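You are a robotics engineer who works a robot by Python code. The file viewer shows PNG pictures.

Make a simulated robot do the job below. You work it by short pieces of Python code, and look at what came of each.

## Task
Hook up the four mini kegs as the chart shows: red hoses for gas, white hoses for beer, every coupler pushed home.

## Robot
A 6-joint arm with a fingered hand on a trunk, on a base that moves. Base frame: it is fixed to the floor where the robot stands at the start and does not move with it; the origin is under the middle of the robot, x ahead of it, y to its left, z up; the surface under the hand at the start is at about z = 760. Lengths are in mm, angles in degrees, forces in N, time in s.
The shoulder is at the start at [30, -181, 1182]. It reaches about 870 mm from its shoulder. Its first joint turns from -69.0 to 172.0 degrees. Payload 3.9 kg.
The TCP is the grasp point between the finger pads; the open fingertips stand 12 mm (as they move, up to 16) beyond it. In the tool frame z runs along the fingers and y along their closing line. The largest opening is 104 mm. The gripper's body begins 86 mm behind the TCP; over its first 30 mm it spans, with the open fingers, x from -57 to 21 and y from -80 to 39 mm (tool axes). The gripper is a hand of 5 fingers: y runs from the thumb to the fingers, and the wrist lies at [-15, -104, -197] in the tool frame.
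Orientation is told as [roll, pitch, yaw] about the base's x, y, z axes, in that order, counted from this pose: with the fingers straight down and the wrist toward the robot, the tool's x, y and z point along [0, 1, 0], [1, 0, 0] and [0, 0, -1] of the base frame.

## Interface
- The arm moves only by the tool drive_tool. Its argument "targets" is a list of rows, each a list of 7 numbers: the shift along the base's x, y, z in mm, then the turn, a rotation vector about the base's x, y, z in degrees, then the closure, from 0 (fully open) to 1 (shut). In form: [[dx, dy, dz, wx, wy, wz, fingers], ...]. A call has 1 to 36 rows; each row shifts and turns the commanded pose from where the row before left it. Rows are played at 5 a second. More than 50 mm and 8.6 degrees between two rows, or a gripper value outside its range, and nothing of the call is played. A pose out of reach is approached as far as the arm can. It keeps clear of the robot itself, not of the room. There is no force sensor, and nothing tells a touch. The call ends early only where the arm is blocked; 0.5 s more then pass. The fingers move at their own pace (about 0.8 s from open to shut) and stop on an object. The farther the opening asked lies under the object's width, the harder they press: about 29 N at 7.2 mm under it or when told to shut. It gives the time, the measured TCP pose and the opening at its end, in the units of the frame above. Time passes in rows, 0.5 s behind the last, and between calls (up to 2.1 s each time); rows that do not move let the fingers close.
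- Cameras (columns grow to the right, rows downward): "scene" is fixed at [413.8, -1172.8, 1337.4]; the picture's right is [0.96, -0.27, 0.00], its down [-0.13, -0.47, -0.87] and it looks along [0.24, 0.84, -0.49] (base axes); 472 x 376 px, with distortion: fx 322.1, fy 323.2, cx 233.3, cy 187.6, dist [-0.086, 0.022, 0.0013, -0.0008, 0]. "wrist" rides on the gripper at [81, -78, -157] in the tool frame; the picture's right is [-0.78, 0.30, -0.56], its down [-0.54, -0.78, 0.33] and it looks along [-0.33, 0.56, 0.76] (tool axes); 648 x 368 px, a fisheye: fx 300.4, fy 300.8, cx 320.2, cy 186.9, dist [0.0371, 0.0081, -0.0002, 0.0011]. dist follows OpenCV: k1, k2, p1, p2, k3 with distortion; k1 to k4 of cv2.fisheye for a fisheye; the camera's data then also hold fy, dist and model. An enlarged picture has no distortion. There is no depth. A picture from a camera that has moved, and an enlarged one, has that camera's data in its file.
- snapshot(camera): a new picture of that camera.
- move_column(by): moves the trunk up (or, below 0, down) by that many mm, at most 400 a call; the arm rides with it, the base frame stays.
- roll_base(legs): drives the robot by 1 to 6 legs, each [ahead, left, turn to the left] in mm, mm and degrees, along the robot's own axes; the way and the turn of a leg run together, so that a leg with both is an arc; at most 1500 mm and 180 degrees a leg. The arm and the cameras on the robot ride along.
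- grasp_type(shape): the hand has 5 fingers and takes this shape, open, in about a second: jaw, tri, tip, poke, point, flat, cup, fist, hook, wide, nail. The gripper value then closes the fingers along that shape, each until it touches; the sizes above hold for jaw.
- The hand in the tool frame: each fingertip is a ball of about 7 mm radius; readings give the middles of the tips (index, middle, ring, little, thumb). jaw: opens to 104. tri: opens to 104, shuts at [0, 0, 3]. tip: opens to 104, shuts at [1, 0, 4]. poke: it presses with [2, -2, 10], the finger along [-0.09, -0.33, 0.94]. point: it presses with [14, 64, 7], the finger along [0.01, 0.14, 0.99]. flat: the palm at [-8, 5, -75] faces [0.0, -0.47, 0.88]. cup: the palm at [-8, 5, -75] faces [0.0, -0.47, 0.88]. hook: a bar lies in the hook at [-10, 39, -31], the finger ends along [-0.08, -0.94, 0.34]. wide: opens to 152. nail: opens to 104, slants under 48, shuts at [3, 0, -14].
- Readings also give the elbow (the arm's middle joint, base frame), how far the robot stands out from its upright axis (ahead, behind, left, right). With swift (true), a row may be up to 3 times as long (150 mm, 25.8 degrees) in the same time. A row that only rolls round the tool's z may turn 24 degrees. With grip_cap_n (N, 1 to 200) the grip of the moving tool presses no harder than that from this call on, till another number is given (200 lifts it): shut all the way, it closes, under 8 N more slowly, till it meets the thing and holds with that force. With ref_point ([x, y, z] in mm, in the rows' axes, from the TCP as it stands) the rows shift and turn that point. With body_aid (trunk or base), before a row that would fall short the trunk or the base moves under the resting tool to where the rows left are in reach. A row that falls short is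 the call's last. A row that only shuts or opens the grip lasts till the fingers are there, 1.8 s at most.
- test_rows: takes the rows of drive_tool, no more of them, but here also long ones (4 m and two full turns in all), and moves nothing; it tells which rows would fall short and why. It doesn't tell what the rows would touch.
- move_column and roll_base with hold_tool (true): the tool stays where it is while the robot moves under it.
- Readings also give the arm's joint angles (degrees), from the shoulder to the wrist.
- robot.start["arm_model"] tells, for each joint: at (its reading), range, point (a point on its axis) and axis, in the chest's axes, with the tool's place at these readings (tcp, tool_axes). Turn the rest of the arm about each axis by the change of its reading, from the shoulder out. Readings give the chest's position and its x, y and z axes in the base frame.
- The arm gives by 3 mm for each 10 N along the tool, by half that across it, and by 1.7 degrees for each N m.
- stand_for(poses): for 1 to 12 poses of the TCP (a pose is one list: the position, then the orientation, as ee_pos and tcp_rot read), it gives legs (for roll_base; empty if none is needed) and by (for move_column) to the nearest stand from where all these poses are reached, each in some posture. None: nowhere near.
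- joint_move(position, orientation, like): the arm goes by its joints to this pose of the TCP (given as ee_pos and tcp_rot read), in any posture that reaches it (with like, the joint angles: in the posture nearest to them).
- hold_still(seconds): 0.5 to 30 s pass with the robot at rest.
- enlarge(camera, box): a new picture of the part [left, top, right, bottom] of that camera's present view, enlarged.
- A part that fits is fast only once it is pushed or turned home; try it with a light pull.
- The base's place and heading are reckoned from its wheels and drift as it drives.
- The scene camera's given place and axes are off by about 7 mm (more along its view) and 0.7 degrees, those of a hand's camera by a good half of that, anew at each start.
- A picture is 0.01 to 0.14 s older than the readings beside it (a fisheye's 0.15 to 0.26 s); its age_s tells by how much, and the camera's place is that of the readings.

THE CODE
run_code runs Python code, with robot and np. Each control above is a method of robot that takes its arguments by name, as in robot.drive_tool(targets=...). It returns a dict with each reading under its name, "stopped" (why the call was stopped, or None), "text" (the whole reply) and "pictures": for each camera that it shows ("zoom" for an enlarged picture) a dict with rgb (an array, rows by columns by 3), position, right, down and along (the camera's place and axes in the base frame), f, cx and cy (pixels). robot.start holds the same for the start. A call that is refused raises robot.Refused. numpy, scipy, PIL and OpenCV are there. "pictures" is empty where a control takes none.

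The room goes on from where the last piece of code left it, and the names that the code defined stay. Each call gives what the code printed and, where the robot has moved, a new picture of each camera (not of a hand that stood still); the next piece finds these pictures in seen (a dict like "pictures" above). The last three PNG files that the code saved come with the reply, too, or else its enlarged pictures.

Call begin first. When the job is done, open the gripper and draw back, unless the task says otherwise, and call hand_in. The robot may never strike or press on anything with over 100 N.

Request:
begin()

```text
The code runs in /workdir/runs/start0.
clock: 0.0
ee_pos: [357.5, -664.1, 1165.1]
tcp_rot: [0.1, 0.0, 0.0]
finger_gap: 103.6
shape: jaw
fingertips: [[6.6, 57.9, 2.9], [-11.0, 59.4, 4.6], [-28.2, 59.5, -0.5], [-42.4, 57.0, -19.0], [0.2, -58.8, 1.8]]
joint angles: [42.1, 91.1, 0.0, 52.0, -89.7, 91.2, 141.8]
elbow: [48.1, -512.5, 1203.8]
trunk travel left (down, up): [-288.0, 169.0]
robot x, y, heading: [-0.3, 0.0, 0.0]
stands out: [433.0, 284.0, 284.0, 773.0]
chest position: [-9.6, -6.3, 1183.3]
chest axes: [[0.9971, 0.0004, -0.0765], [0.0, 1.0, 0.0049], [0.0765, -0.0049, 0.9971]]
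at 0 s; pictures: scene, wrist
```

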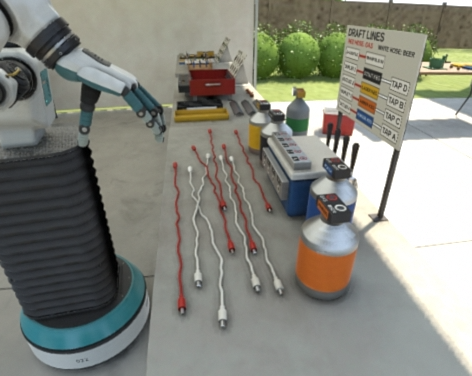

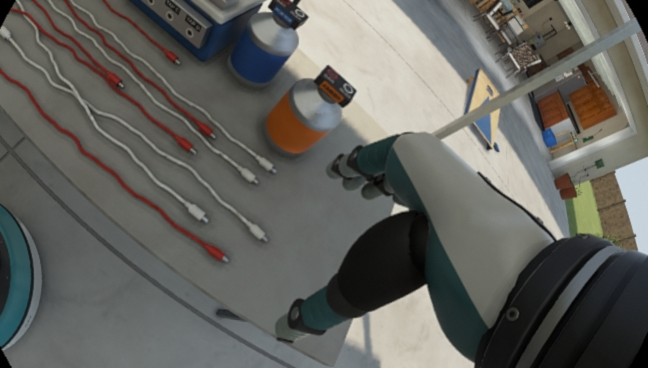

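```python
print({k:v for k,v in robot.start.items() if k not in ('pictures','text')})
from PIL import Image
import cv2
def sv(p,name,s=1):
    im=Image.fromarray(p['rgb'])
    if s!=1: im=im.resize((int(im.width*s),int(im.height*s)),Image.LANCZOS)
    im.save(name)
for n,b in [('a',[325,15,435,160]),('b',[235,80,375,230]),('c',[160,120,330,340])]:
    r=robot.enlarge(camera='scene',box=b)
    p=r['pictures']['zoom']; print(p['rgb'].shape,{k:v for k,v in p.items() if k!='rgb'})
    sv(p,n+'.png')
```

```text
{'stopped': None, 'clock': 0.0, 'ee_pos': [357.5, -664.1, 1165.1], 'tcp_rot': [0.1, 0.0, 0.0], 'finger_gap': 103.6, 'shape': 'jaw', 'fingertips': [[6.6, 57.9, 2.9], [-11.0, 59.4, 4.6], [-28.2, 59.5, -0.5], [-42.4, 57.0, -19.0], [0.2, -58.8, 1.8]], 'joint angles': [42.1, 91.1, 0.0, 52.0, -89.7, 91.2, 141.8], 'elbow': [48.1, -512.5, 1203.8], 'trunk travel left (down, up)': [-288.0, 169.0], 'robot x, y, heading': [-0.3, 0.0, 0.0], 'stands out': [433.0, 284.0, 284.0, 773.0], 'chest position': [-9.6, -6.3, 1183.3], 'chest axes': [[0.9971, 0.0004, -0.0765], [0.0, 1.0, 0.0049], [0.0765, -0.0049, 0.9971]], 'arm_model': {'at': [42.14, 91.15, 0.0, 51.98, -89.72, 91.23, 141.84], 'range': [[-66.0, 170.0], [-23.0, 147.0], [0.0, 0.0], [2.0, 144.0], [-164.0, 164.0], [-115.0, 115.0], [-172.0, 172.0]], 'point': [[39.5, -105.8, 1.6], [39.5, -175.5, 1.9], [38.1, -274.8, 3.9], [57.1, -506.3, 28.5], [98.9, -589.4, 69.1], [246.2, -667.0, 205.3], [282.5, -667.4, 164.0]], 'axis': [[-0.0004, -1.0, 0.0049], [-0.7412, -0.003, -0.6712], [0.0, 0.0, 0.0], [-0.6711, 0.0239, 0.741], [0.5755, -0.6134, 0.5409], [0.4641, 0.7895, 0.4015], [0.6609, -0.0068, -0.7505]], 'slides': [False, False, False, False, False, False, False], 'tcp': [365.3, -653.7, 16.5], 'tool_axes': [[0.0005, 1.0, -0.0086], [0.9971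, 0.0001, 0.0761], [0.0761, -0.0086, -0.9971]]}}
(376, 472, 3) {'position': array([  413.8, -1172.8,  1337.4]), 'right': array([ 0.9624, -0.2717,  0.    ]), 'down': array([-0.1337, -0.4733, -0.8707]), 'along': array([ 0.2366,  0.8379, -0.4918]), 'f': 783.7, 'cx': -136.6, 'cy': 443.8, 'age_s': 0.134}
(376, 472, 3) {'position': array([  413.8, -1172.8,  1337.4]), 'right': array([ 0.9624, -0.2717,  0.    ]), 'down': array([-0.1337, -0.4733, -0.8707]), 'along': array([ 0.2366,  0.8379, -0.4918]), 'f': 790.4, 'cx': 55.0, 'cy': 270.8, 'age_s': 0.134}
(376, 472, 3) {'position': array([  413.8, -1172.8,  1337.4]), 'right': array([ 0.9624, -0.2717,  0.    ]), 'down': array([-0.1337, -0.4733, -0.8707]), 'along': array([ 0.2366,  0.8379, -0.4918]), 'f': 541.3, 'cx': 215.3, 'cy': 114.7, 'age_s': 0.134}
at 0 s; pictures: a.png, b.png, c.png
```

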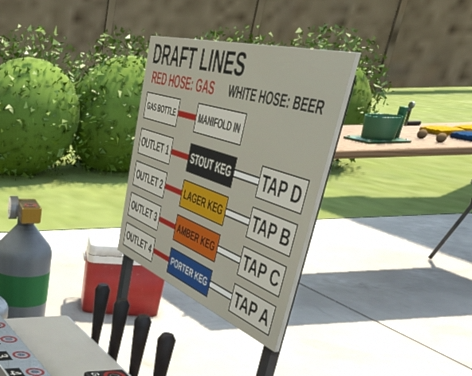

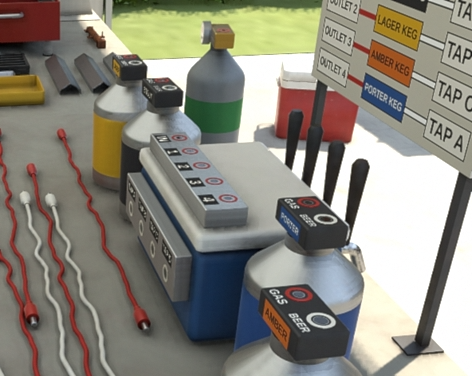

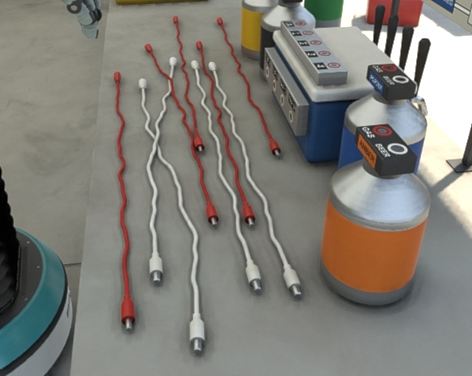

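```python
for n,b in [('a',[240,85,320,150]),('b',[255,130,335,210]),('c',[170,265,250,335])]:
    r=robot.enlarge(camera='scene',box=b)
    p=r['pictures']['zoom']
    sv(p,n+'.png',2)
p=robot.start['pictures']['wrist'];print({k:v for k,v in p.items() if k!='rgb'})
p=robot.start['pictures']['scene'];print({k:v for k,v in p.items() if k!='rgb'})
```

```text
{'position': array([ 278.7, -584.7, 1322.3]), 'right': array([ 0.2957, -0.7779,  0.5544]), 'down': array([-0.7771, -0.5334, -0.334 ]), 'along': array([ 0.5555, -0.3321, -0.7623]), 'f': 300.4, 'cx': 320.2, 'cy': 186.9, 'fy': 300.8, 'dist': array([ 0.0371,  0.0081, -0.0002,  0.0011]), 'model': 'fisheye', 'age_s': 0.227}
{'position': array([  413.8, -1172.8,  1337.4]), 'right': array([ 0.9624, -0.2717,  0.    ]), 'down': array([-0.1337, -0.4733, -0.8707]), 'along': array([ 0.2366,  0.8379, -0.4918]), 'f': 322.1, 'cx': 233.3, 'cy': 187.6, 'fy': 323.2, 'dist': array([-0.086 ,  0.022 ,  0.0013, -0.0008,  0.    ]), 'model': 'radial', 'age_s': 0.134}
at 0 s; pictures: a.png, b.png, c.png
```

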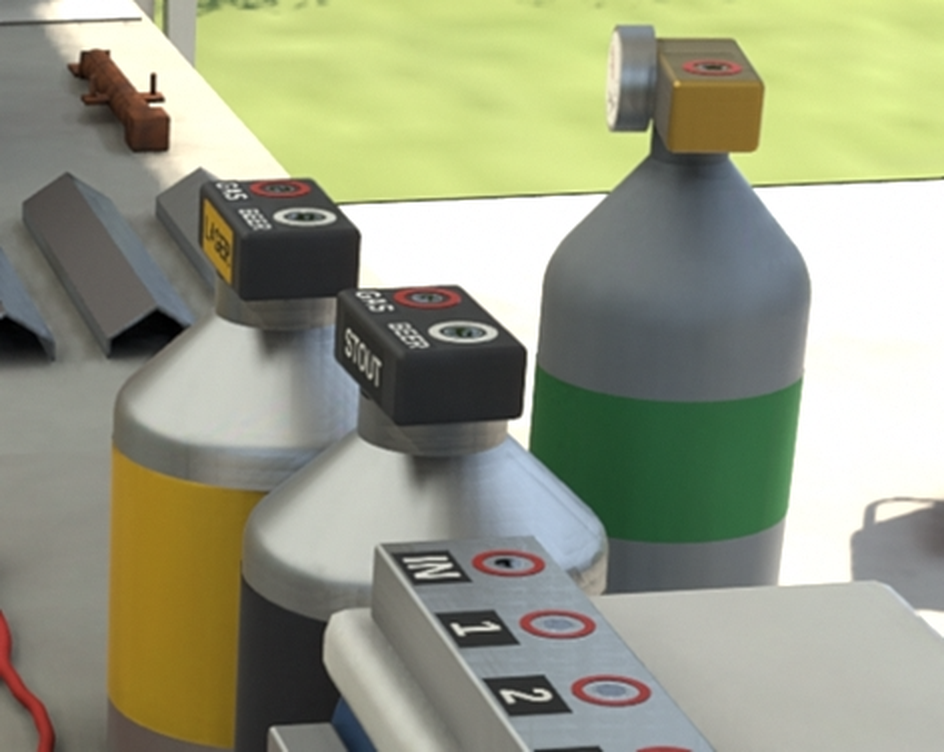

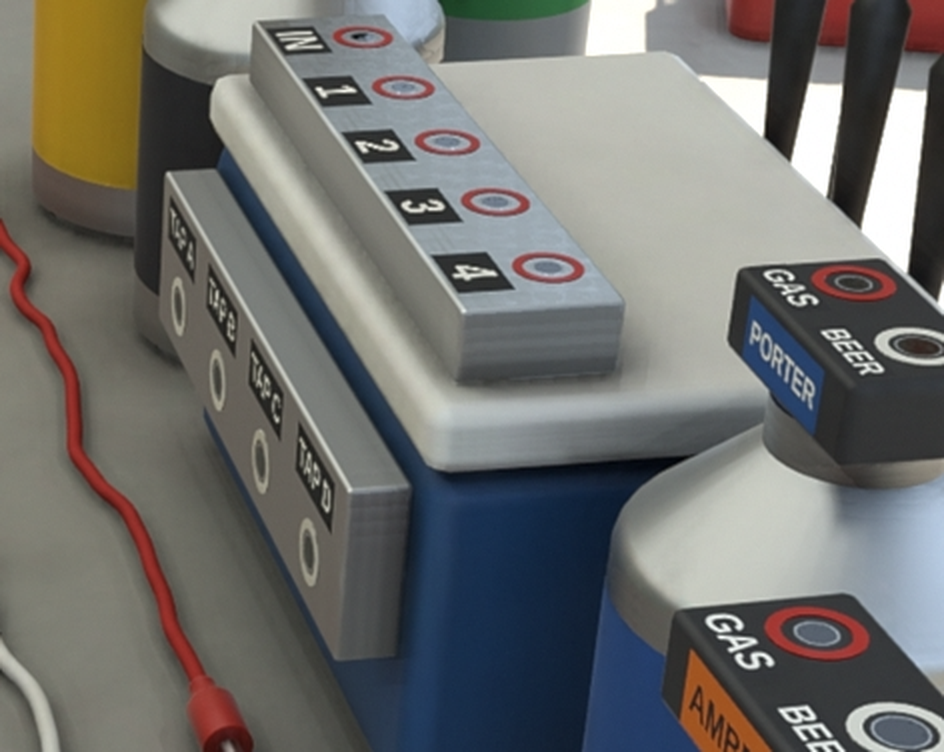

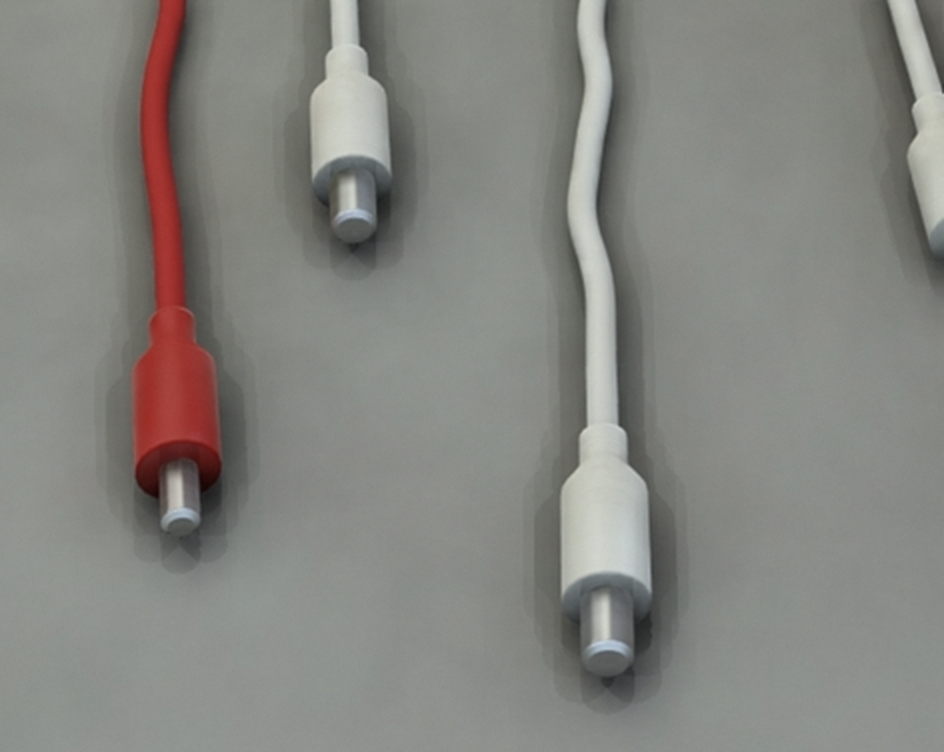

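```python
lib = r'''
import numpy as np, cv2, pickle
from PIL import Image, ImageDraw
from scipy.spatial.transform import Rotation as Rot
np.set_printoptions(precision=2,suppress=True,linewidth=150)
R0=np.array([[0,1,0],[1,0,0],[0,0,-1.]]).T
def rpy2R(r): return Rot.from_euler('xyz',r,degrees=True).as_matrix()@R0
def R2rpy(R): return Rot.from_matrix(R@R0.T).as_euler('xyz',degrees=True)
def rv(v): return Rot.from_rotvec(np.array(v,float),degrees=True).as_matrix()
def unit(v): v=np.array(v,float); return v/np.linalg.norm(v)
def camR(p):
    M=np.array([p['right'],p['down'],p['along']],float).T
    U,S,Vt=np.linalg.svd(M); return U@Vt
def Kof(p): return np.array([[p['f'],0,p['cx']],[0,p.get('fy',p['f']),p['cy']],[0,0,1.]])
def ray_c(p,uv):
    uv=np.array(uv,float).reshape(-1,1,2)
    m=p.get('model')
    if m=='fisheye': n=cv2.fisheye.undistortPoints(uv,Kof(p),np.array(p['dist'],float)).reshape(-1,2)
    elif m=='radial': n=cv2.undistortPoints(uv,Kof(p),np.array(p['dist'],float)).reshape(-1,2)
    else: n=(uv.reshape(-1,2)-[p['cx'],p['cy']])/p['f']
    d=np.c_[n,np.ones(len(n))]
    return d/np.linalg.norm(d,axis=1)[:,None]
def ray(p,uv):
    d=ray_c(p,uv)@camR(p).T
    return d[0] if np.ndim(uv)==1 else d
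def onplane(p,uv,z,ax=2):
    d=np.atleast_2d(ray(p,uv)); o=np.array(p['position'],float)
    X=o+d*((z-o[ax])/d[:,ax])[:,None]
    return X[0] if np.ndim(uv)==1 else X
def proj_c(p,c):
    m=p.get('model')
    if m=='fisheye':
        r=np.hypot(c[:,0],c[:,1])+1e-12; th=np.arctan2(r,c[:,2]); k=p['dist']
        td=th*(1+k[0]*th**2+k[1]*th**4+k[2]*th**6+k[3]*th**8)
        uv=np.c_[p['f']*td*c[:,0]/r+p['cx'],p['fy']*td*c[:,1]/r+p['cy']]
    elif m=='radial': uv=cv2.projectPoints(c.reshape(-1,1,3),np.zeros(3),np.zeros(3),Kof(p),np.array(p['dist'],float))[0].reshape(-1,2)
    else: uv=c[:,:2]/c[:,2:]*p['f']+[p['cx'],p['cy']]
    return uv
def proj(p,X):
    c=(np.atleast_2d(np.array(X,float))-p['position'])@camR(p)
    uv=proj_c(p,c)
    return uv[0] if np.ndim(X)==1 else uv
def tri(obs):
    A=np.zeros((3,3));b=np.zeros(3)
    for p,uv in obs:
        d=ray(p,uv);M=np.eye(3)-np.outer(d,d);A+=M;b+=M@p['position']
    X=np.linalg.solve(A,b)
    return X,[round(float(np.linalg.norm(np.cross(X-p['position'],ray(p,uv)))),2) for p,uv in obs]
def sv(p,name,s=1):
    im=Image.fromarray(p['rgb'] if isinstance(p,dict) else p)
    if s!=1: im=im.resize((int(im.width*s),int(im.height*s)),Image.LANCZOS)
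    im.save(name)
'''
open('lib.py','w').write(lib); exec(lib)
S0=robot.start['pictures']['scene'];W0=robot.start['pictures']['wrist']
for n,a,b in [('red1 near',(182,313),(226,260)),('w near',(223,326),(266,240)),('w',(198,287),(205,221)),('w3',(258,292),(256,183)),('w4',(281,294),(274,171)),('r',(270,211),(178,62))]:
    print(n,tri([(S0,a),(W0,b)]),onplane(S0,a,768))
for n,a in [('r1 far',(174,163)),('w far',(190,166)),('w2far',(208,154)),('r2',(193,146)),('r3',(210,130)),('r4',(223,145)),('w3',(221,156)),('w4',(232,157)),('r5',(236,130)),('r3 near',(224,210)),('r2 near',(232,252)),('r4n',(253,252))]:
    print(n,onplane(S0,a,768))
print('amber',tri([(S0,(333,203)),(W0,(338,84))]))
print('edge',onplane(S0,[(146,370),(165,130),(445,300),(370,215)],760))
```

```text
red1 near (array([ 426.63, -698.3 ,  765.37]), [7.17, 7.17]) [ 433.47 -697.85  768.  ]
w near (array([ 503.44, -755.23,  766.79]), [7.22, 7.22]) [ 510.34 -753.08  768.  ]
w (array([ 474.65, -628.73,  759.38]), [6.85, 6.85]) [ 480.28 -633.6   768.  ]
w3 (array([ 606.24, -684.04,  761.33]), [6.2, 6.2]) [ 610.3  -686.12  768.  ]
w4 (array([ 654.66, -707.18,  764.99]), [5.19, 5.19]) [ 658.86 -706.49  768.  ]
r (array([ 759.61, -373.07,  759.63]), [4.23, 4.23]) [ 759.31 -380.05  768.  ]
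r1 far [506.27  64.72 768.  ]
w far [566.09  17.57 768.  ]
w2far [661.93 116.94 768.  ]
r2 [613.58 227.72 768.  ]
r3 [736.86 423.86 768.  ]
r4 [751.41 201.   768.  ]
w3 [711.94  80.14 768.  ]
w4 [755.16  56.87 768.  ]
r5 [868.85 386.25 768.  ]
r3 near [ 619.56 -334.46  768.  ]
r2 near [ 590.   -536.09  768.  ]
r4n [ 643.81 -551.39  768.  ]
amber (array([ 761.11, -691.68,  981.74]), [4.7, 4.7])
edge [[ 350.34 -803.26  760.  ]
 [ 508.8   515.29  760.  ]
 [1021.49 -830.37  760.  ]
 [1066.41 -479.9   760.  ]]
at 0 s; pictures: none, as the robot has not moved
```

```python
import time
lib2 = r'''
class St: pass
st=St()
def upd(r):
    st.r=r
    if 'ee_pos' in r:
        st.p=np.array(r['ee_pos'],float); st.R=rpy2R(r['tcp_rot'])
    if r.get('stopped'): print('STOPPED:',r['stopped'])
    return r
def show(r=None):
    r=r or st.r
    print({k:r[k] for k in ('clock','ee_pos','tcp_rot','finger_gap','joint angles','robot x, y, heading') if k in r})
def rows_to(p0,R0_,p1,R1,g,step=45,astep=8):
    dp=np.array(p1,float)-p0; w=Rot.from_matrix(R1@R0_.T).as_rotvec(degrees=True)
    n=int(max(1,np.ceil(np.linalg.norm(dp)/step-1e-6),np.ceil(np.linalg.norm(w)/astep-1e-6)))
    return [list(map(float,np.r_[dp/n,w/n,g]))]*n
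def drive(rows,**kw):
    for i in range(0,len(rows),36):
        ch=rows[i:i+36]
        r=upd(robot.drive_tool(targets=ch,**kw))
        for w in ch:
            st.cp=st.cp+np.array(w[:3]); st.cR=rv(w[3:6])@st.cR
        st.g=ch[-1][6]
        if r.get('stopped') or np.linalg.norm(st.cp-st.p)>15:
            print('short:',r['text'][:400]); sync(); break
    return r
def sync(): st.cp=st.p.copy(); st.cR=st.R.copy()
def goto(p=None,R=None,g=None,step=45,astep=8,**kw):
    p=st.cp if p is None else p; R=st.cR if R is None else R; g=st.g if g is None else g
    return drive(rows_to(st.cp,st.cR,p,R,g,step,astep),**kw)
def snap(c='wrist'):
    return robot.snapshot(camera=c)['pictures'][c]
def zoom(box,c='wrist'):
    return robot.enlarge(camera=c,box=[int(round(b)) for b in box])['pictures']['zoom']
'''
open('lib2.py','w').write(lib2); exec(lib2)
upd(robot.start); sync(); st.g=0
r=robot.test_rows(targets=[[150,150,20,0,0,0,0],[0,300,0,0,0,0,0],[0,300,0,0,0,0,0]]);print(r['text'])
r=goto([520,-520,1180]);print(r['text'])
V=[snap()]
```

```text
would fall short: row 2, 3 (row 2: joint 6 at its end (1 is at the shoulder); short by 193.0 mm and 0.0 degrees; no clear posture reaches the last pose from here; it does with the base -141.0 mm ahead and 141.0 to the left; with body_aid the robot looks for a place from which the rows are in reach)
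fingertips at the last pose, as now bent (base frame): [[563.0, 93.0, 1183.0], [564.0, 76.0, 1182.0], [564.0, 59.0, 1186.0], [562.0, 44.0, 1205.0], [446.0, 87.0, 1184.0]]
clock: 2.7
ee_pos: [519.3, -518.2, 1179.2]
tcp_rot: [0.1, 0.1, 0.0]
finger_gap: 103.8
shape: jaw
fingertips: [[6.6, 57.9, 2.9], [-11.0, 59.4, 4.6], [-28.2, 59.5, -0.5], [-42.4, 57.0, -19.0], [0.2, -58.8, 1.8]]
joint angles: [-13.7, 125.2, 0.0, 63.8, -35.6, 53.9, 153.5]
elbow: [116.0, -451.5, 1359.2]
joints allow a turn about the tool's z of: [10.0, -50.0]
trunk travel left (down, up): [-288.0, 169.0]
robot x, y, heading: [-0.3, 0.0, 0.0]
stands out: [596.0, 284.0, 284.0, 639.0]
chest position: [-9.8, -4.5, 1185.5]
chest axes: [[0.9971, 0.0003, -0.0756], [0.0, 1.0, 0.0042], [0.0756, -0.0041, 0.9971]]
at 3 s; pictures: scene, wrist
```

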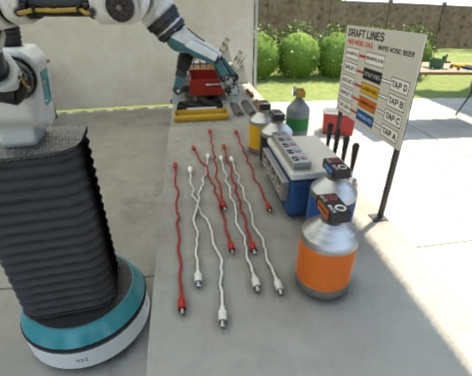

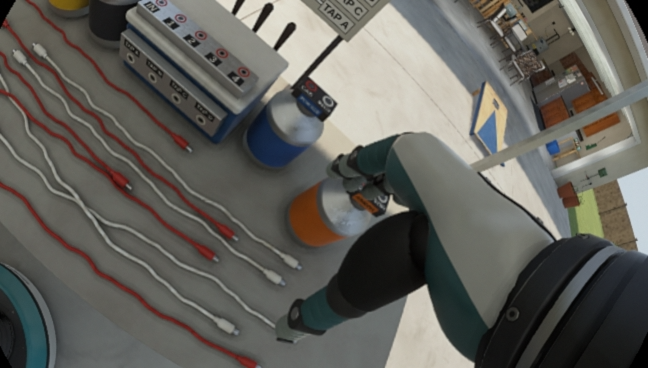

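```python
lib3 = r'''
from scipy.optimize import least_squares
AM=robot.start['arm_model']
JI=[0,1,3,4,5,6]
Q0=np.array(AM['at'])[JI]; QR=np.array(AM['range'])[JI]; JP=np.array(AM['point'])[JI]; JA=np.array([unit(a) for a in np.array(AM['axis'])[JI]])
TCP0=np.array(AM['tcp']); TR0=np.array(AM['tool_axes']).T
def rodr(a,t):
    K=np.array([[0,-a[2],a[1]],[a[2],0,-a[0]],[-a[1],a[0],0]]); return np.eye(3)+np.sin(t)*K+(1-np.cos(t))*K@K
def fk(q,full=False):
    R=np.eye(3);t=np.zeros(3);P=[];A=[]
    for i in range(6):
        P.append(R@JP[i]+t);A.append(R@JA[i])
        Ri=rodr(JA[i],np.radians(q[i]-Q0[i])); t=R@(JP[i]-Ri@JP[i])+t; R=R@Ri
    if full: return R@TCP0+t,R@TR0,np.array(P),np.array(A)
    return R@TCP0+t,R@TR0
def chest(r=None):
    r=r or st.r
    return np.array(r['chest position'],float),np.array(r['chest axes'],float).T
def qnow(): return np.array(st.r['joint angles'])[JI]
def ik1(pc,Rc,q,it=40):
    q=np.array(q,float)
    for k in range(it):
        p,R,P,A=fk(q,True)
        e=np.r_[pc-p,300*Rot.from_matrix(Rc@R.T).as_rotvec()]
        if np.linalg.norm(e)<0.05: break
        J=np.r_[np.cross(A,p-P).T,300*A.T]
        dq=J.T@np.linalg.solve(J@J.T+100*np.eye(6),e)
        m=np.abs(dq).max()
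        if m>0.5: dq*=0.5/m
        q=q+np.degrees(dq)
    return q,np.linalg.norm(e)
def wrapq(q):
    mid=QR.mean(1); return (q-mid+180)%360-180+mid
def margin(q): return np.minimum(q-QR[:,0],QR[:,1]-q).min()
SEEDS=[[a,b,c,d,e,0] for a,b,c in [(50,20,60),(20,70,70),(-20,110,60),(120,60,60)] for d,e in [(0,50),(90,50),(-90,50),(0,-50)]]
def ikall(p,R,C=None,minm=0):
    cp,cR=C or chest()
    pc=cR.T@(np.array(p,float)-cp);Rc=cR.T@R; out=[]
    for s in SEEDS:
        q,e=ik1(pc,Rc,s)
        if e<1:
            q=wrapq(q)
            q2=q.copy();q2[3]+=180;q2[4]*=-1;q2[5]+=180
            q2,e2=ik1(pc,Rc,q2);q2=wrapq(q2)
            for qq in ([q,q2] if e2<1 else [q]):
                if margin(qq)>=minm and not any(np.abs(qq-o).max()<2 for o in out): out.append(qq)
    return out
'''
open('lib3.py','w').write(lib3); exec(lib3)
cp,cR=chest(); p,R=fk(qnow()); print(cR@p+cp,R2rpy(cR@R),st.p)
p,R,P,A=fk(np.zeros(6),True);print(p,R,P,A,sep='\n')
t=time.time()
for pos,rpy in [([600,-300,775],[0,0,0]),([600,-300,775],[0,0,180]),([600,-300,775],[0,0,90]),([600,-300,775],[0,0,-90]),([450,-600,775],[0,0,180]),([600,100,775],[0,0,0]),([500,-200,1180],[0,0,0])]:
    print(pos,rpy,ikall(pos,rpy2R(rpy)))
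print(time.time()-t)
W1=V[0]
print('amber',tri([(W1,(376,196)),(W0,(338,84))]))
for a,b in [((226,260),(258,366)),((205,221),(238,333)),((256,183),(283,283)),((274,171),(300,267)),((178,62),(191,150))]: print(tri([(W0,a),(W1,b)]))
```

```text
[ 517.99 -511.88 1183.19] [-0.17  0.06 -0.02] [ 519.3 -518.2 1179.2]
[   4.62 -226.35 -852.21]
[[ 0.   0.8 -0.6]
 [ 1.  -0.  -0. ]
 [-0.  -0.6 -0.8]]
[[  39.5  -105.8     1.6 ]
 [  39.46 -175.5     1.89]
 [  69.51 -177.1  -329.08]
 [  39.64 -177.61 -426.08]
 [  39.77 -240.37 -631.82]
 [  39.81 -240.59 -686.81]]
[[-0. -1.  0.]
 [-1.  0. -0.]
 [-0. -1.  0.]
 [ 0. -0. -1.]
 [-0. -1.  0.]
 [ 0. -0. -1.]]
[600, -300, 775] [0, 0, 0] [array([ 30.52,  10.48,  82.15,  10.9 , -71.49,  -1.49])]
[600, -300, 775] [0, 0, 180] []
[600, -300, 775] [0, 0, 90] []
[600, -300, 775] [0, 0, -90] [array([  46.55,    7.34,   62.24,  148.12,   99.58, -101.67]), array([ 48.15,  -3.44,  45.89, -39.41, -91.26,  92.05])]
[450, -600, 775] [0, 0, 180] []
[600, 100, 775] [0, 0, 0] []
[500, -200, 1180] [0, 0, 0] []
1.819899559020996
amber (array([ 741.74, -689.65,  992.48]), [2.45, 2.45])
(array([ 421.21, -701.08,  760.16]), [0.72, 0.72])
(array([ 465.23, -631.05,  773.05]), [3.03, 3.03])
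(array([ 598.64, -685.16,  764.24]), [1.28, 1.28])
(array([ 647.26, -707.61,  768.27]), [0.99, 0.99])
(array([ 738.01, -383.6 ,  780.41]), [1.63, 1.63])
at 3 s; pictures: none, as the robot has not moved
```

```python
r=upd(robot.grasp_type(shape='tri'));print(r['fingertips'],r['finger_gap'])
for g in [0.5,0.6,0.7,0.8,0.9,1.0]:
    r=goto(g=g);print(g,r['fingertips'],r['finger_gap'])
sv(snap(),'a.png',1.5)
sv(zoom([130,20,270,130],'scene'),'b.png',2)
r=goto(g=0.6)
CH={}
def rec():
    r=st.r; CH[round(r['trunk travel left (down, up)'][0])]=(r['chest position'],r['chest axes'],r['robot x, y, heading']); print(r['trunk travel left (down, up)'],r['chest position'],r['chest axes'],r['ee_pos'],r['tcp_rot'],r['stands out'])
rec()
r=upd(robot.move_column(by=160));sync();rec()
```

```text
[[8.1, 58.5, 2.4], [-8.7, 58.9, 4.4], [-25.9, -7.4, -49.4], [-36.6, -8.8, -56.1], [0.2, -58.8, 1.8]] 101.8
0.5 [[7.8, 33.3, 4.3], [-9.2, 33.2, 2.8], [-25.2, -6.9, -56.1], [-36.7, -7.8, -60.7], [-0.2, -33.0, 2.8]] 50.6
0.6 [[7.3, 28.6, 3.8], [-9.1, 28.1, 4.0], [-25.0, -7.2, -54.6], [-35.9, -8.3, -62.3], [-0.7, -27.9, 3.1]] 40.3
0.7 [[8.0, 22.3, 3.6], [-8.8, 22.0, 3.6], [-24.8, -6.9, -56.2], [-35.9, -8.3, -62.3], [0.2, -21.9, 3.9]] 28.7
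0.8 [[7.8, 17.0, 4.9], [-8.6, 16.3, 4.3], [-25.1, -6.6, -55.4], [-37.1, -7.7, -61.8], [-0.1, -17.3, 3.5]] 19.5
0.9 [[9.2, 12.3, 3.9], [-9.1, 12.0, 4.2], [-24.6, -7.3, -54.5], [-36.3, -8.5, -60.6], [-0.2, -13.2, 3.3]] 11.8
1.0 [[8.8, 2.3, 4.3], [-7.7, 1.7, 2.5], [-24.9, -6.9, -56.6], [-37.6, -8.0, -62.8], [-0.3, -3.0, 2.0]] 0.0
[-288.0, 169.0] [-9.7, -4.6, 1185.5] [[0.9971, 0.0003, -0.0757], [0.0, 1.0, 0.0042], [0.0757, -0.0042, 0.9971]] [519.1, -518.1, 1179.2] [0.1, 0.1, 0.0] [583.0, 284.0, 284.0, 639.0]
[-448.0, 9.0] [-28.6, -5.4, 1342.6] [[1.0, 0.0, -0.0014], [0.0, 1.0, 0.0044], [0.0014, -0.0044, 1.0]] [517.0, -519.2, 1339.3] [0.2, -0.3, 0.0] [582.0, 284.0, 284.0, 641.0]
at 14 s; pictures: scene, wrist, a.png, b.png
```

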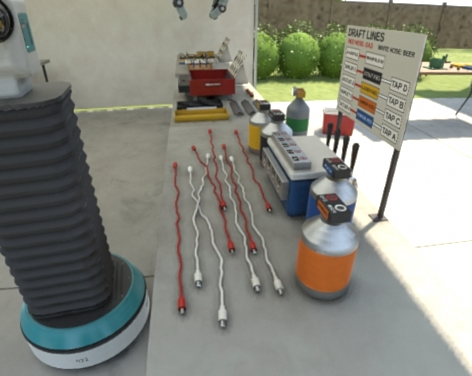

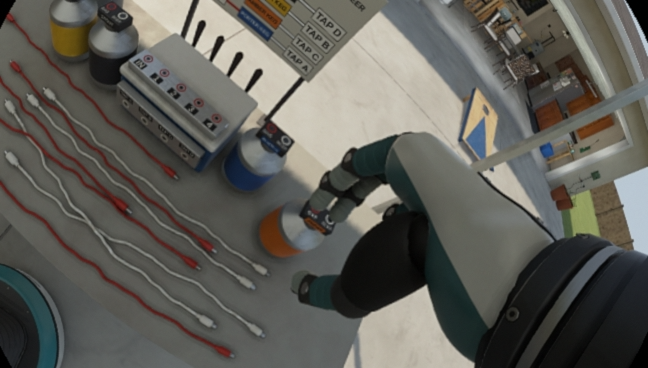

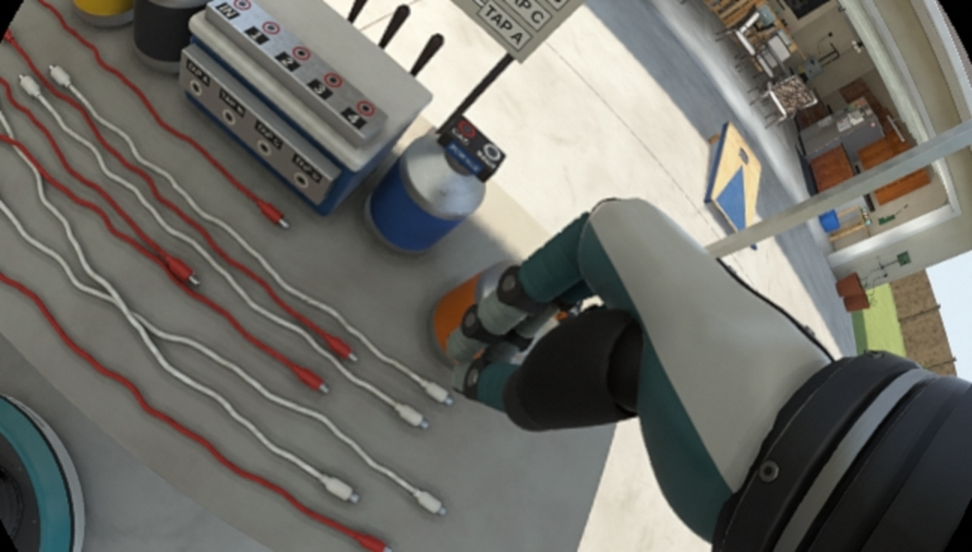

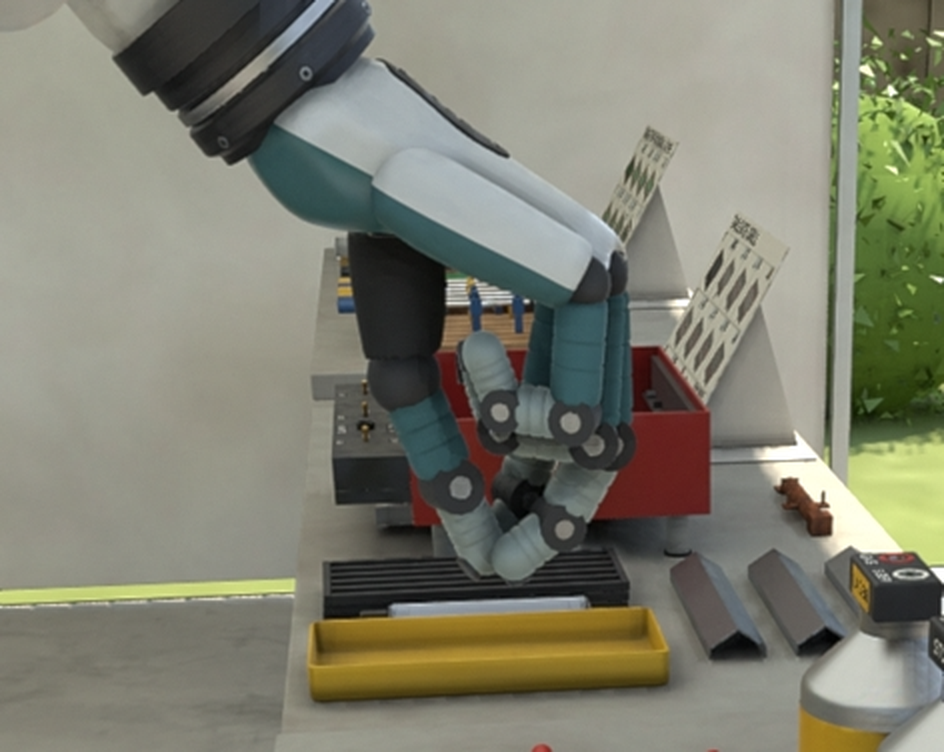

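```python
W2=snap()
Z1=zoom([20,0,200,120]);sv(Z1,'a.png',2)
Z2=zoom([140,50,340,230]);sv(Z2,'b.png',2)
print(Z1['rgb'].shape,{k:v for k,v in Z1.items() if k!='rgb'})
ZS=zoom([230,80,370,225],'scene');sv(ZS,'c.png',2.5)
```

```text
(648, 648, 3) {'position': array([ 440.2, -438.9, 1498.4]), 'right': array([ 0.29, -0.78,  0.55]), 'down': array([-0.78, -0.53, -0.34]), 'along': array([ 0.56, -0.33, -0.76]), 'f': 504.8, 'cx': 863.2, 'cy': 652.1, 'age_s': 0.225}
at 14 s; pictures: a.png, b.png, c.png
```

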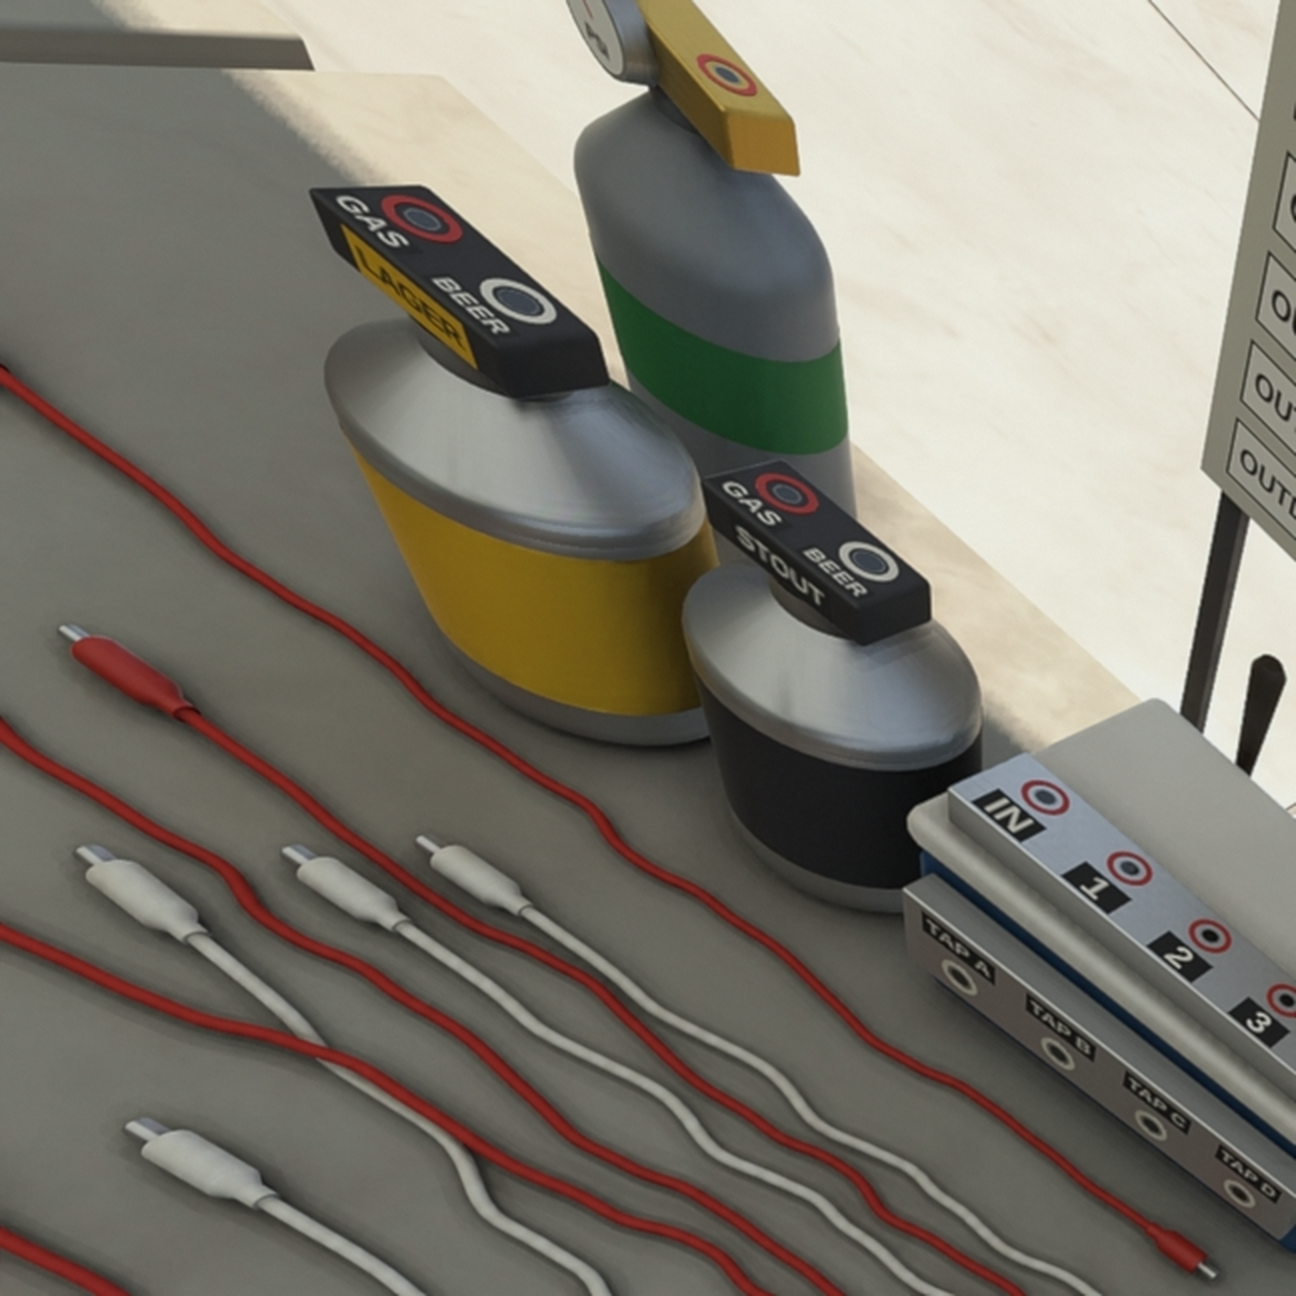

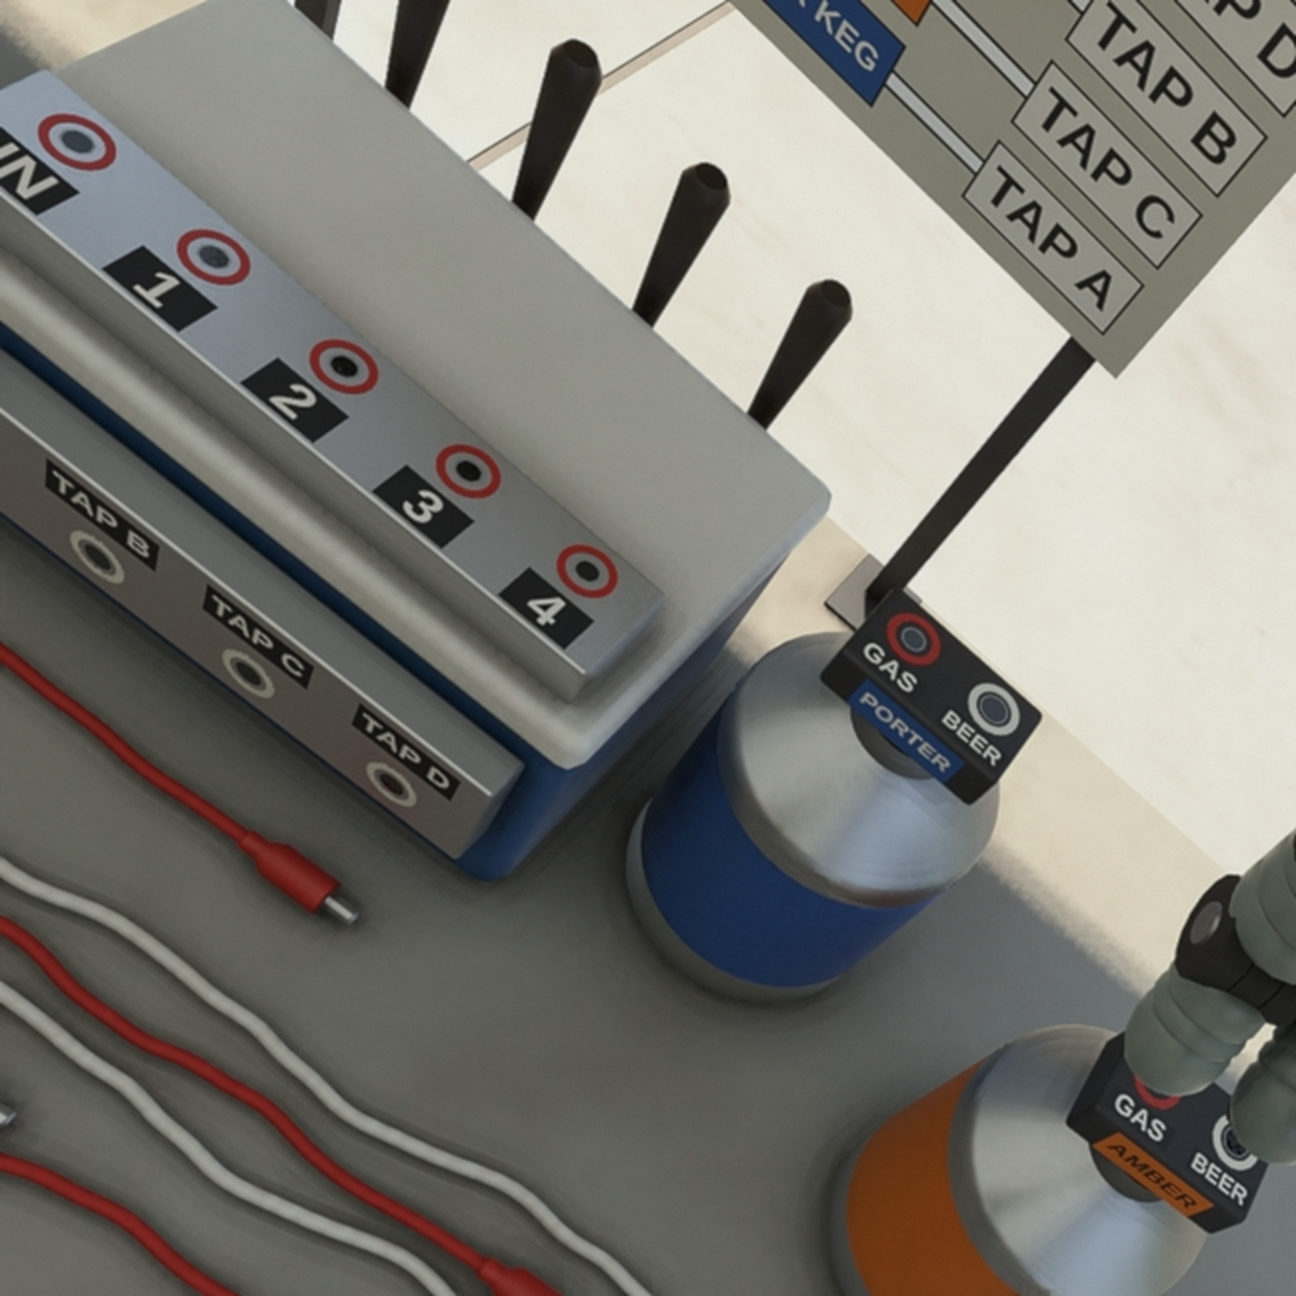

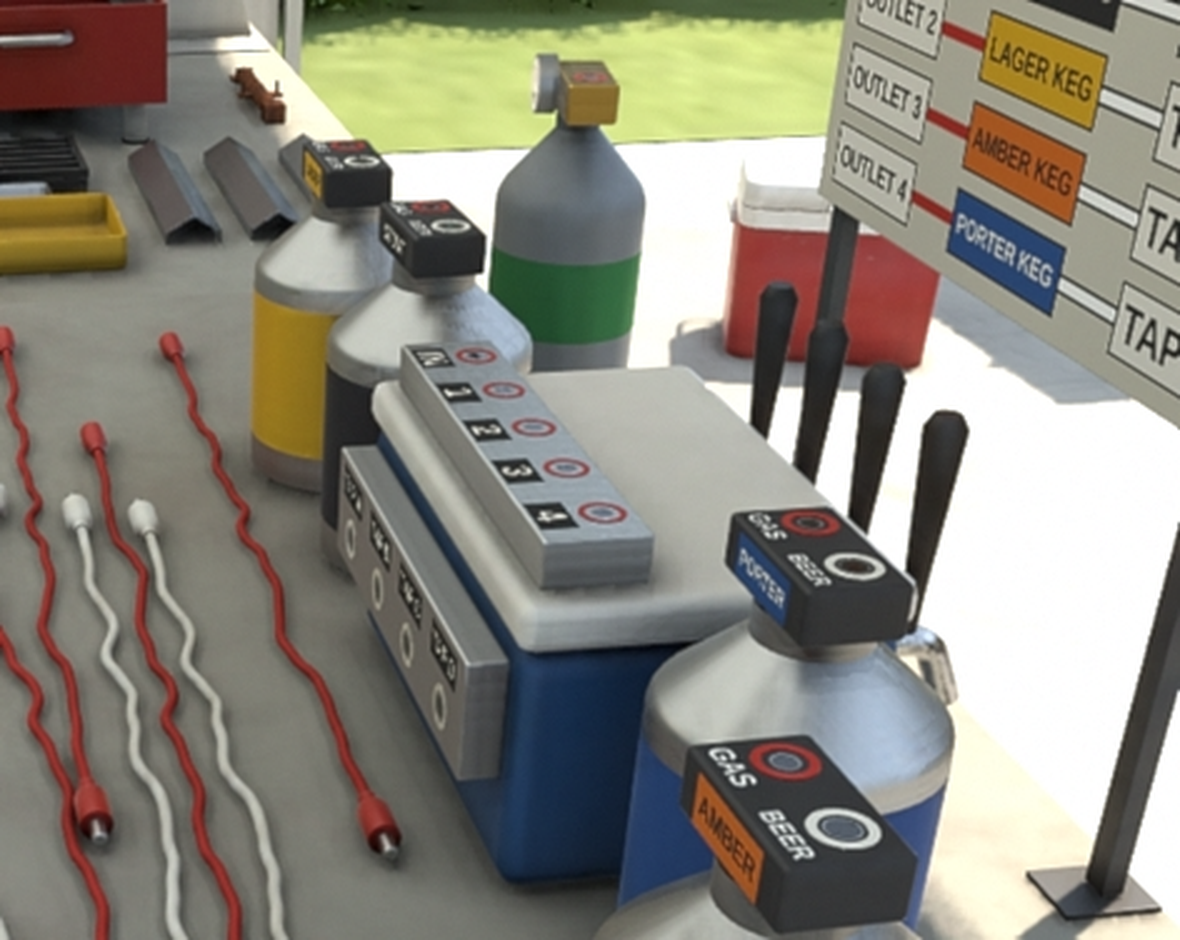

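```python
def px(u,v,s): return ((u+0.5)/s-0.5,(v+0.5)/s-0.5)
O1=dict(bot=(726,76),LG=(421,218),LB=(518,301),SG=(786,494),SB=(868,561),IN=(1045,797),M1=(1130,868),M2=(1210,935),A=(958,976),B=(1058,1053),C=(1151,1125),D=(1239,1193))
O2=dict(IN=(77,142),M1=(213,257),M2=(344,366),M3=(469,471),M4=(587,571),B=(97,556),C=(248,672),D=(391,784),PG=(914,639),PB=(994,709),AB=(1237,1140),AG=(1157,1083))
OS=dict(bot=(588,77),LG=(346,147),LB=(361,162),SG=(431,208),SB=(452,227),IN=(476,355),M1=(503,390),M2=(533,427),M3=(566,468),M4=(603,513),A=(350,539),B=(377,590),C=(407,646),D=(440,707),PG=(811,523),PB=(854,566),AG=(785,761),AB=(843,828))
PORT={}
for k in OS:
    o=[(ZS,px(*OS[k],2.5))]
    if k in O1:o.append((Z1,px(*O1[k],2)))
    if k in O2:o.append((Z2,px(*O2[k],2)))
    X,e=tri(o);PORT[k]=X;print(k,X,e)
```

```text
bot [1102.53  155.75 1010.15] [3.0, 3.0]
LG [920.8  150.66 975.05] [3.74, 3.74]
LB [914.46 106.21 976.17] [4.18, 4.18]
SG [916.34 -10.32 976.76] [4.36, 4.36]
SB [912.03 -53.46 977.35] [4.38, 4.38]
IN [ 878.25 -170.07  939.55] [6.15, 3.03, 3.12]
M1 [ 870.4  -224.81  939.93] [5.73, 2.61, 3.12]
M2 [ 862.71 -279.28  940.7 ] [5.54, 2.63, 2.92]
M3 [ 855.89 -334.34  942.08] [4.15, 4.15]
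M4 [ 848.53 -388.38  942.21] [4.36, 4.36]
A [ 809.07 -169.2   835.78] [5.48, 5.48]
B [ 797.94 -236.64  835.83] [7.16, 3.52, 3.65]
C [ 788.87 -303.01  836.29] [7.14, 3.65, 3.5]
D [ 779.21 -369.43  837.56] [7.4, 3.54, 3.86]
PG [ 881.23 -503.48  983.75] [3.56, 3.56]
PB [ 875.08 -545.16  984.34] [3.35, 3.35]
AG [ 767.54 -671.95  985.4 ] [4.44, 4.44]
AB [ 764.1  -713.3   986.07] [3.54, 3.54]
at 14 s; pictures: none, as the robot has not moved
```

```python
for by in [-80,-160,-100,-100]:
    r=upd(robot.move_column(by=by));sync();rec()
print(r['text'])
```

```text
[-368.0, 89.0] [-23.3, -6.0, 1263.9] [[0.9997, 0.0001, -0.0228], [0.0, 1.0, 0.004], [0.0228, -0.004, 0.9997]] [517.8, -518.6, 1262.5] [0.3, 0.1, 0.1] [582.0, 284.0, 284.0, 640.0]
[-208.0, 249.0] [14.0, -5.1, 1101.3] [[0.9866, 0.0006, -0.1629], [0.0001, 1.0, 0.004], [0.1629, -0.004, 0.9866]] [516.8, -518.6, 1102.0] [-0.2, -0.2, -0.1] [581.0, 284.0, 284.0, 638.0]
[-108.0, 349.0] [55.9, -4.2, 991.8] [[0.9495, 0.0012, -0.3138], [0.0001, 1.0, 0.004], [0.3138, -0.0038, 0.9495]] [516.8, -519.4, 1003.4] [-0.2, -0.1, -0.2] [581.0, 284.0, 284.0, 638.0]
[-8.0, 449.0] [105.0, -3.8, 868.0] [[0.866, 0.002, -0.5], [0.0001, 1.0, 0.0041], [0.5, -0.0036, 0.866]] [516.9, -518.4, 903.8] [0.0, -0.1, -0.1] [581.0, 284.0, 284.0, 637.0]
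clock: 21.9
ee_pos: [516.9, -518.4, 903.8]
tcp_rot: [0.0, -0.1, -0.1]
finger_gap: 41.6
shape: tri
fingertips: [[9.8, 28.6, 4.4], [-8.7, 27.9, 4.1], [-24.0, -7.3, -55.9], [-36.4, -8.1, -61.7], [0.5, -29.0, 2.3]]
joint angles: [44.8, 112.6, 0.0, 74.4, -62.7, 74.5, 165.0]
elbow: [134.1, -488.0, 979.3]
trunk travel left (down, up): [-8.0, 449.0]
robot x, y, heading: [-0.3, 0.0, 0.0]
stands out: [581.0, 284.0, 284.0, 637.0]
chest position: [105.0, -3.8, 868.0]
chest axes: [[0.866, 0.002, -0.5], [0.0001, 1.0, 0.0041], [0.5, -0.0036, 0.866]]
at 22 s; pictures: scene, wrist
```

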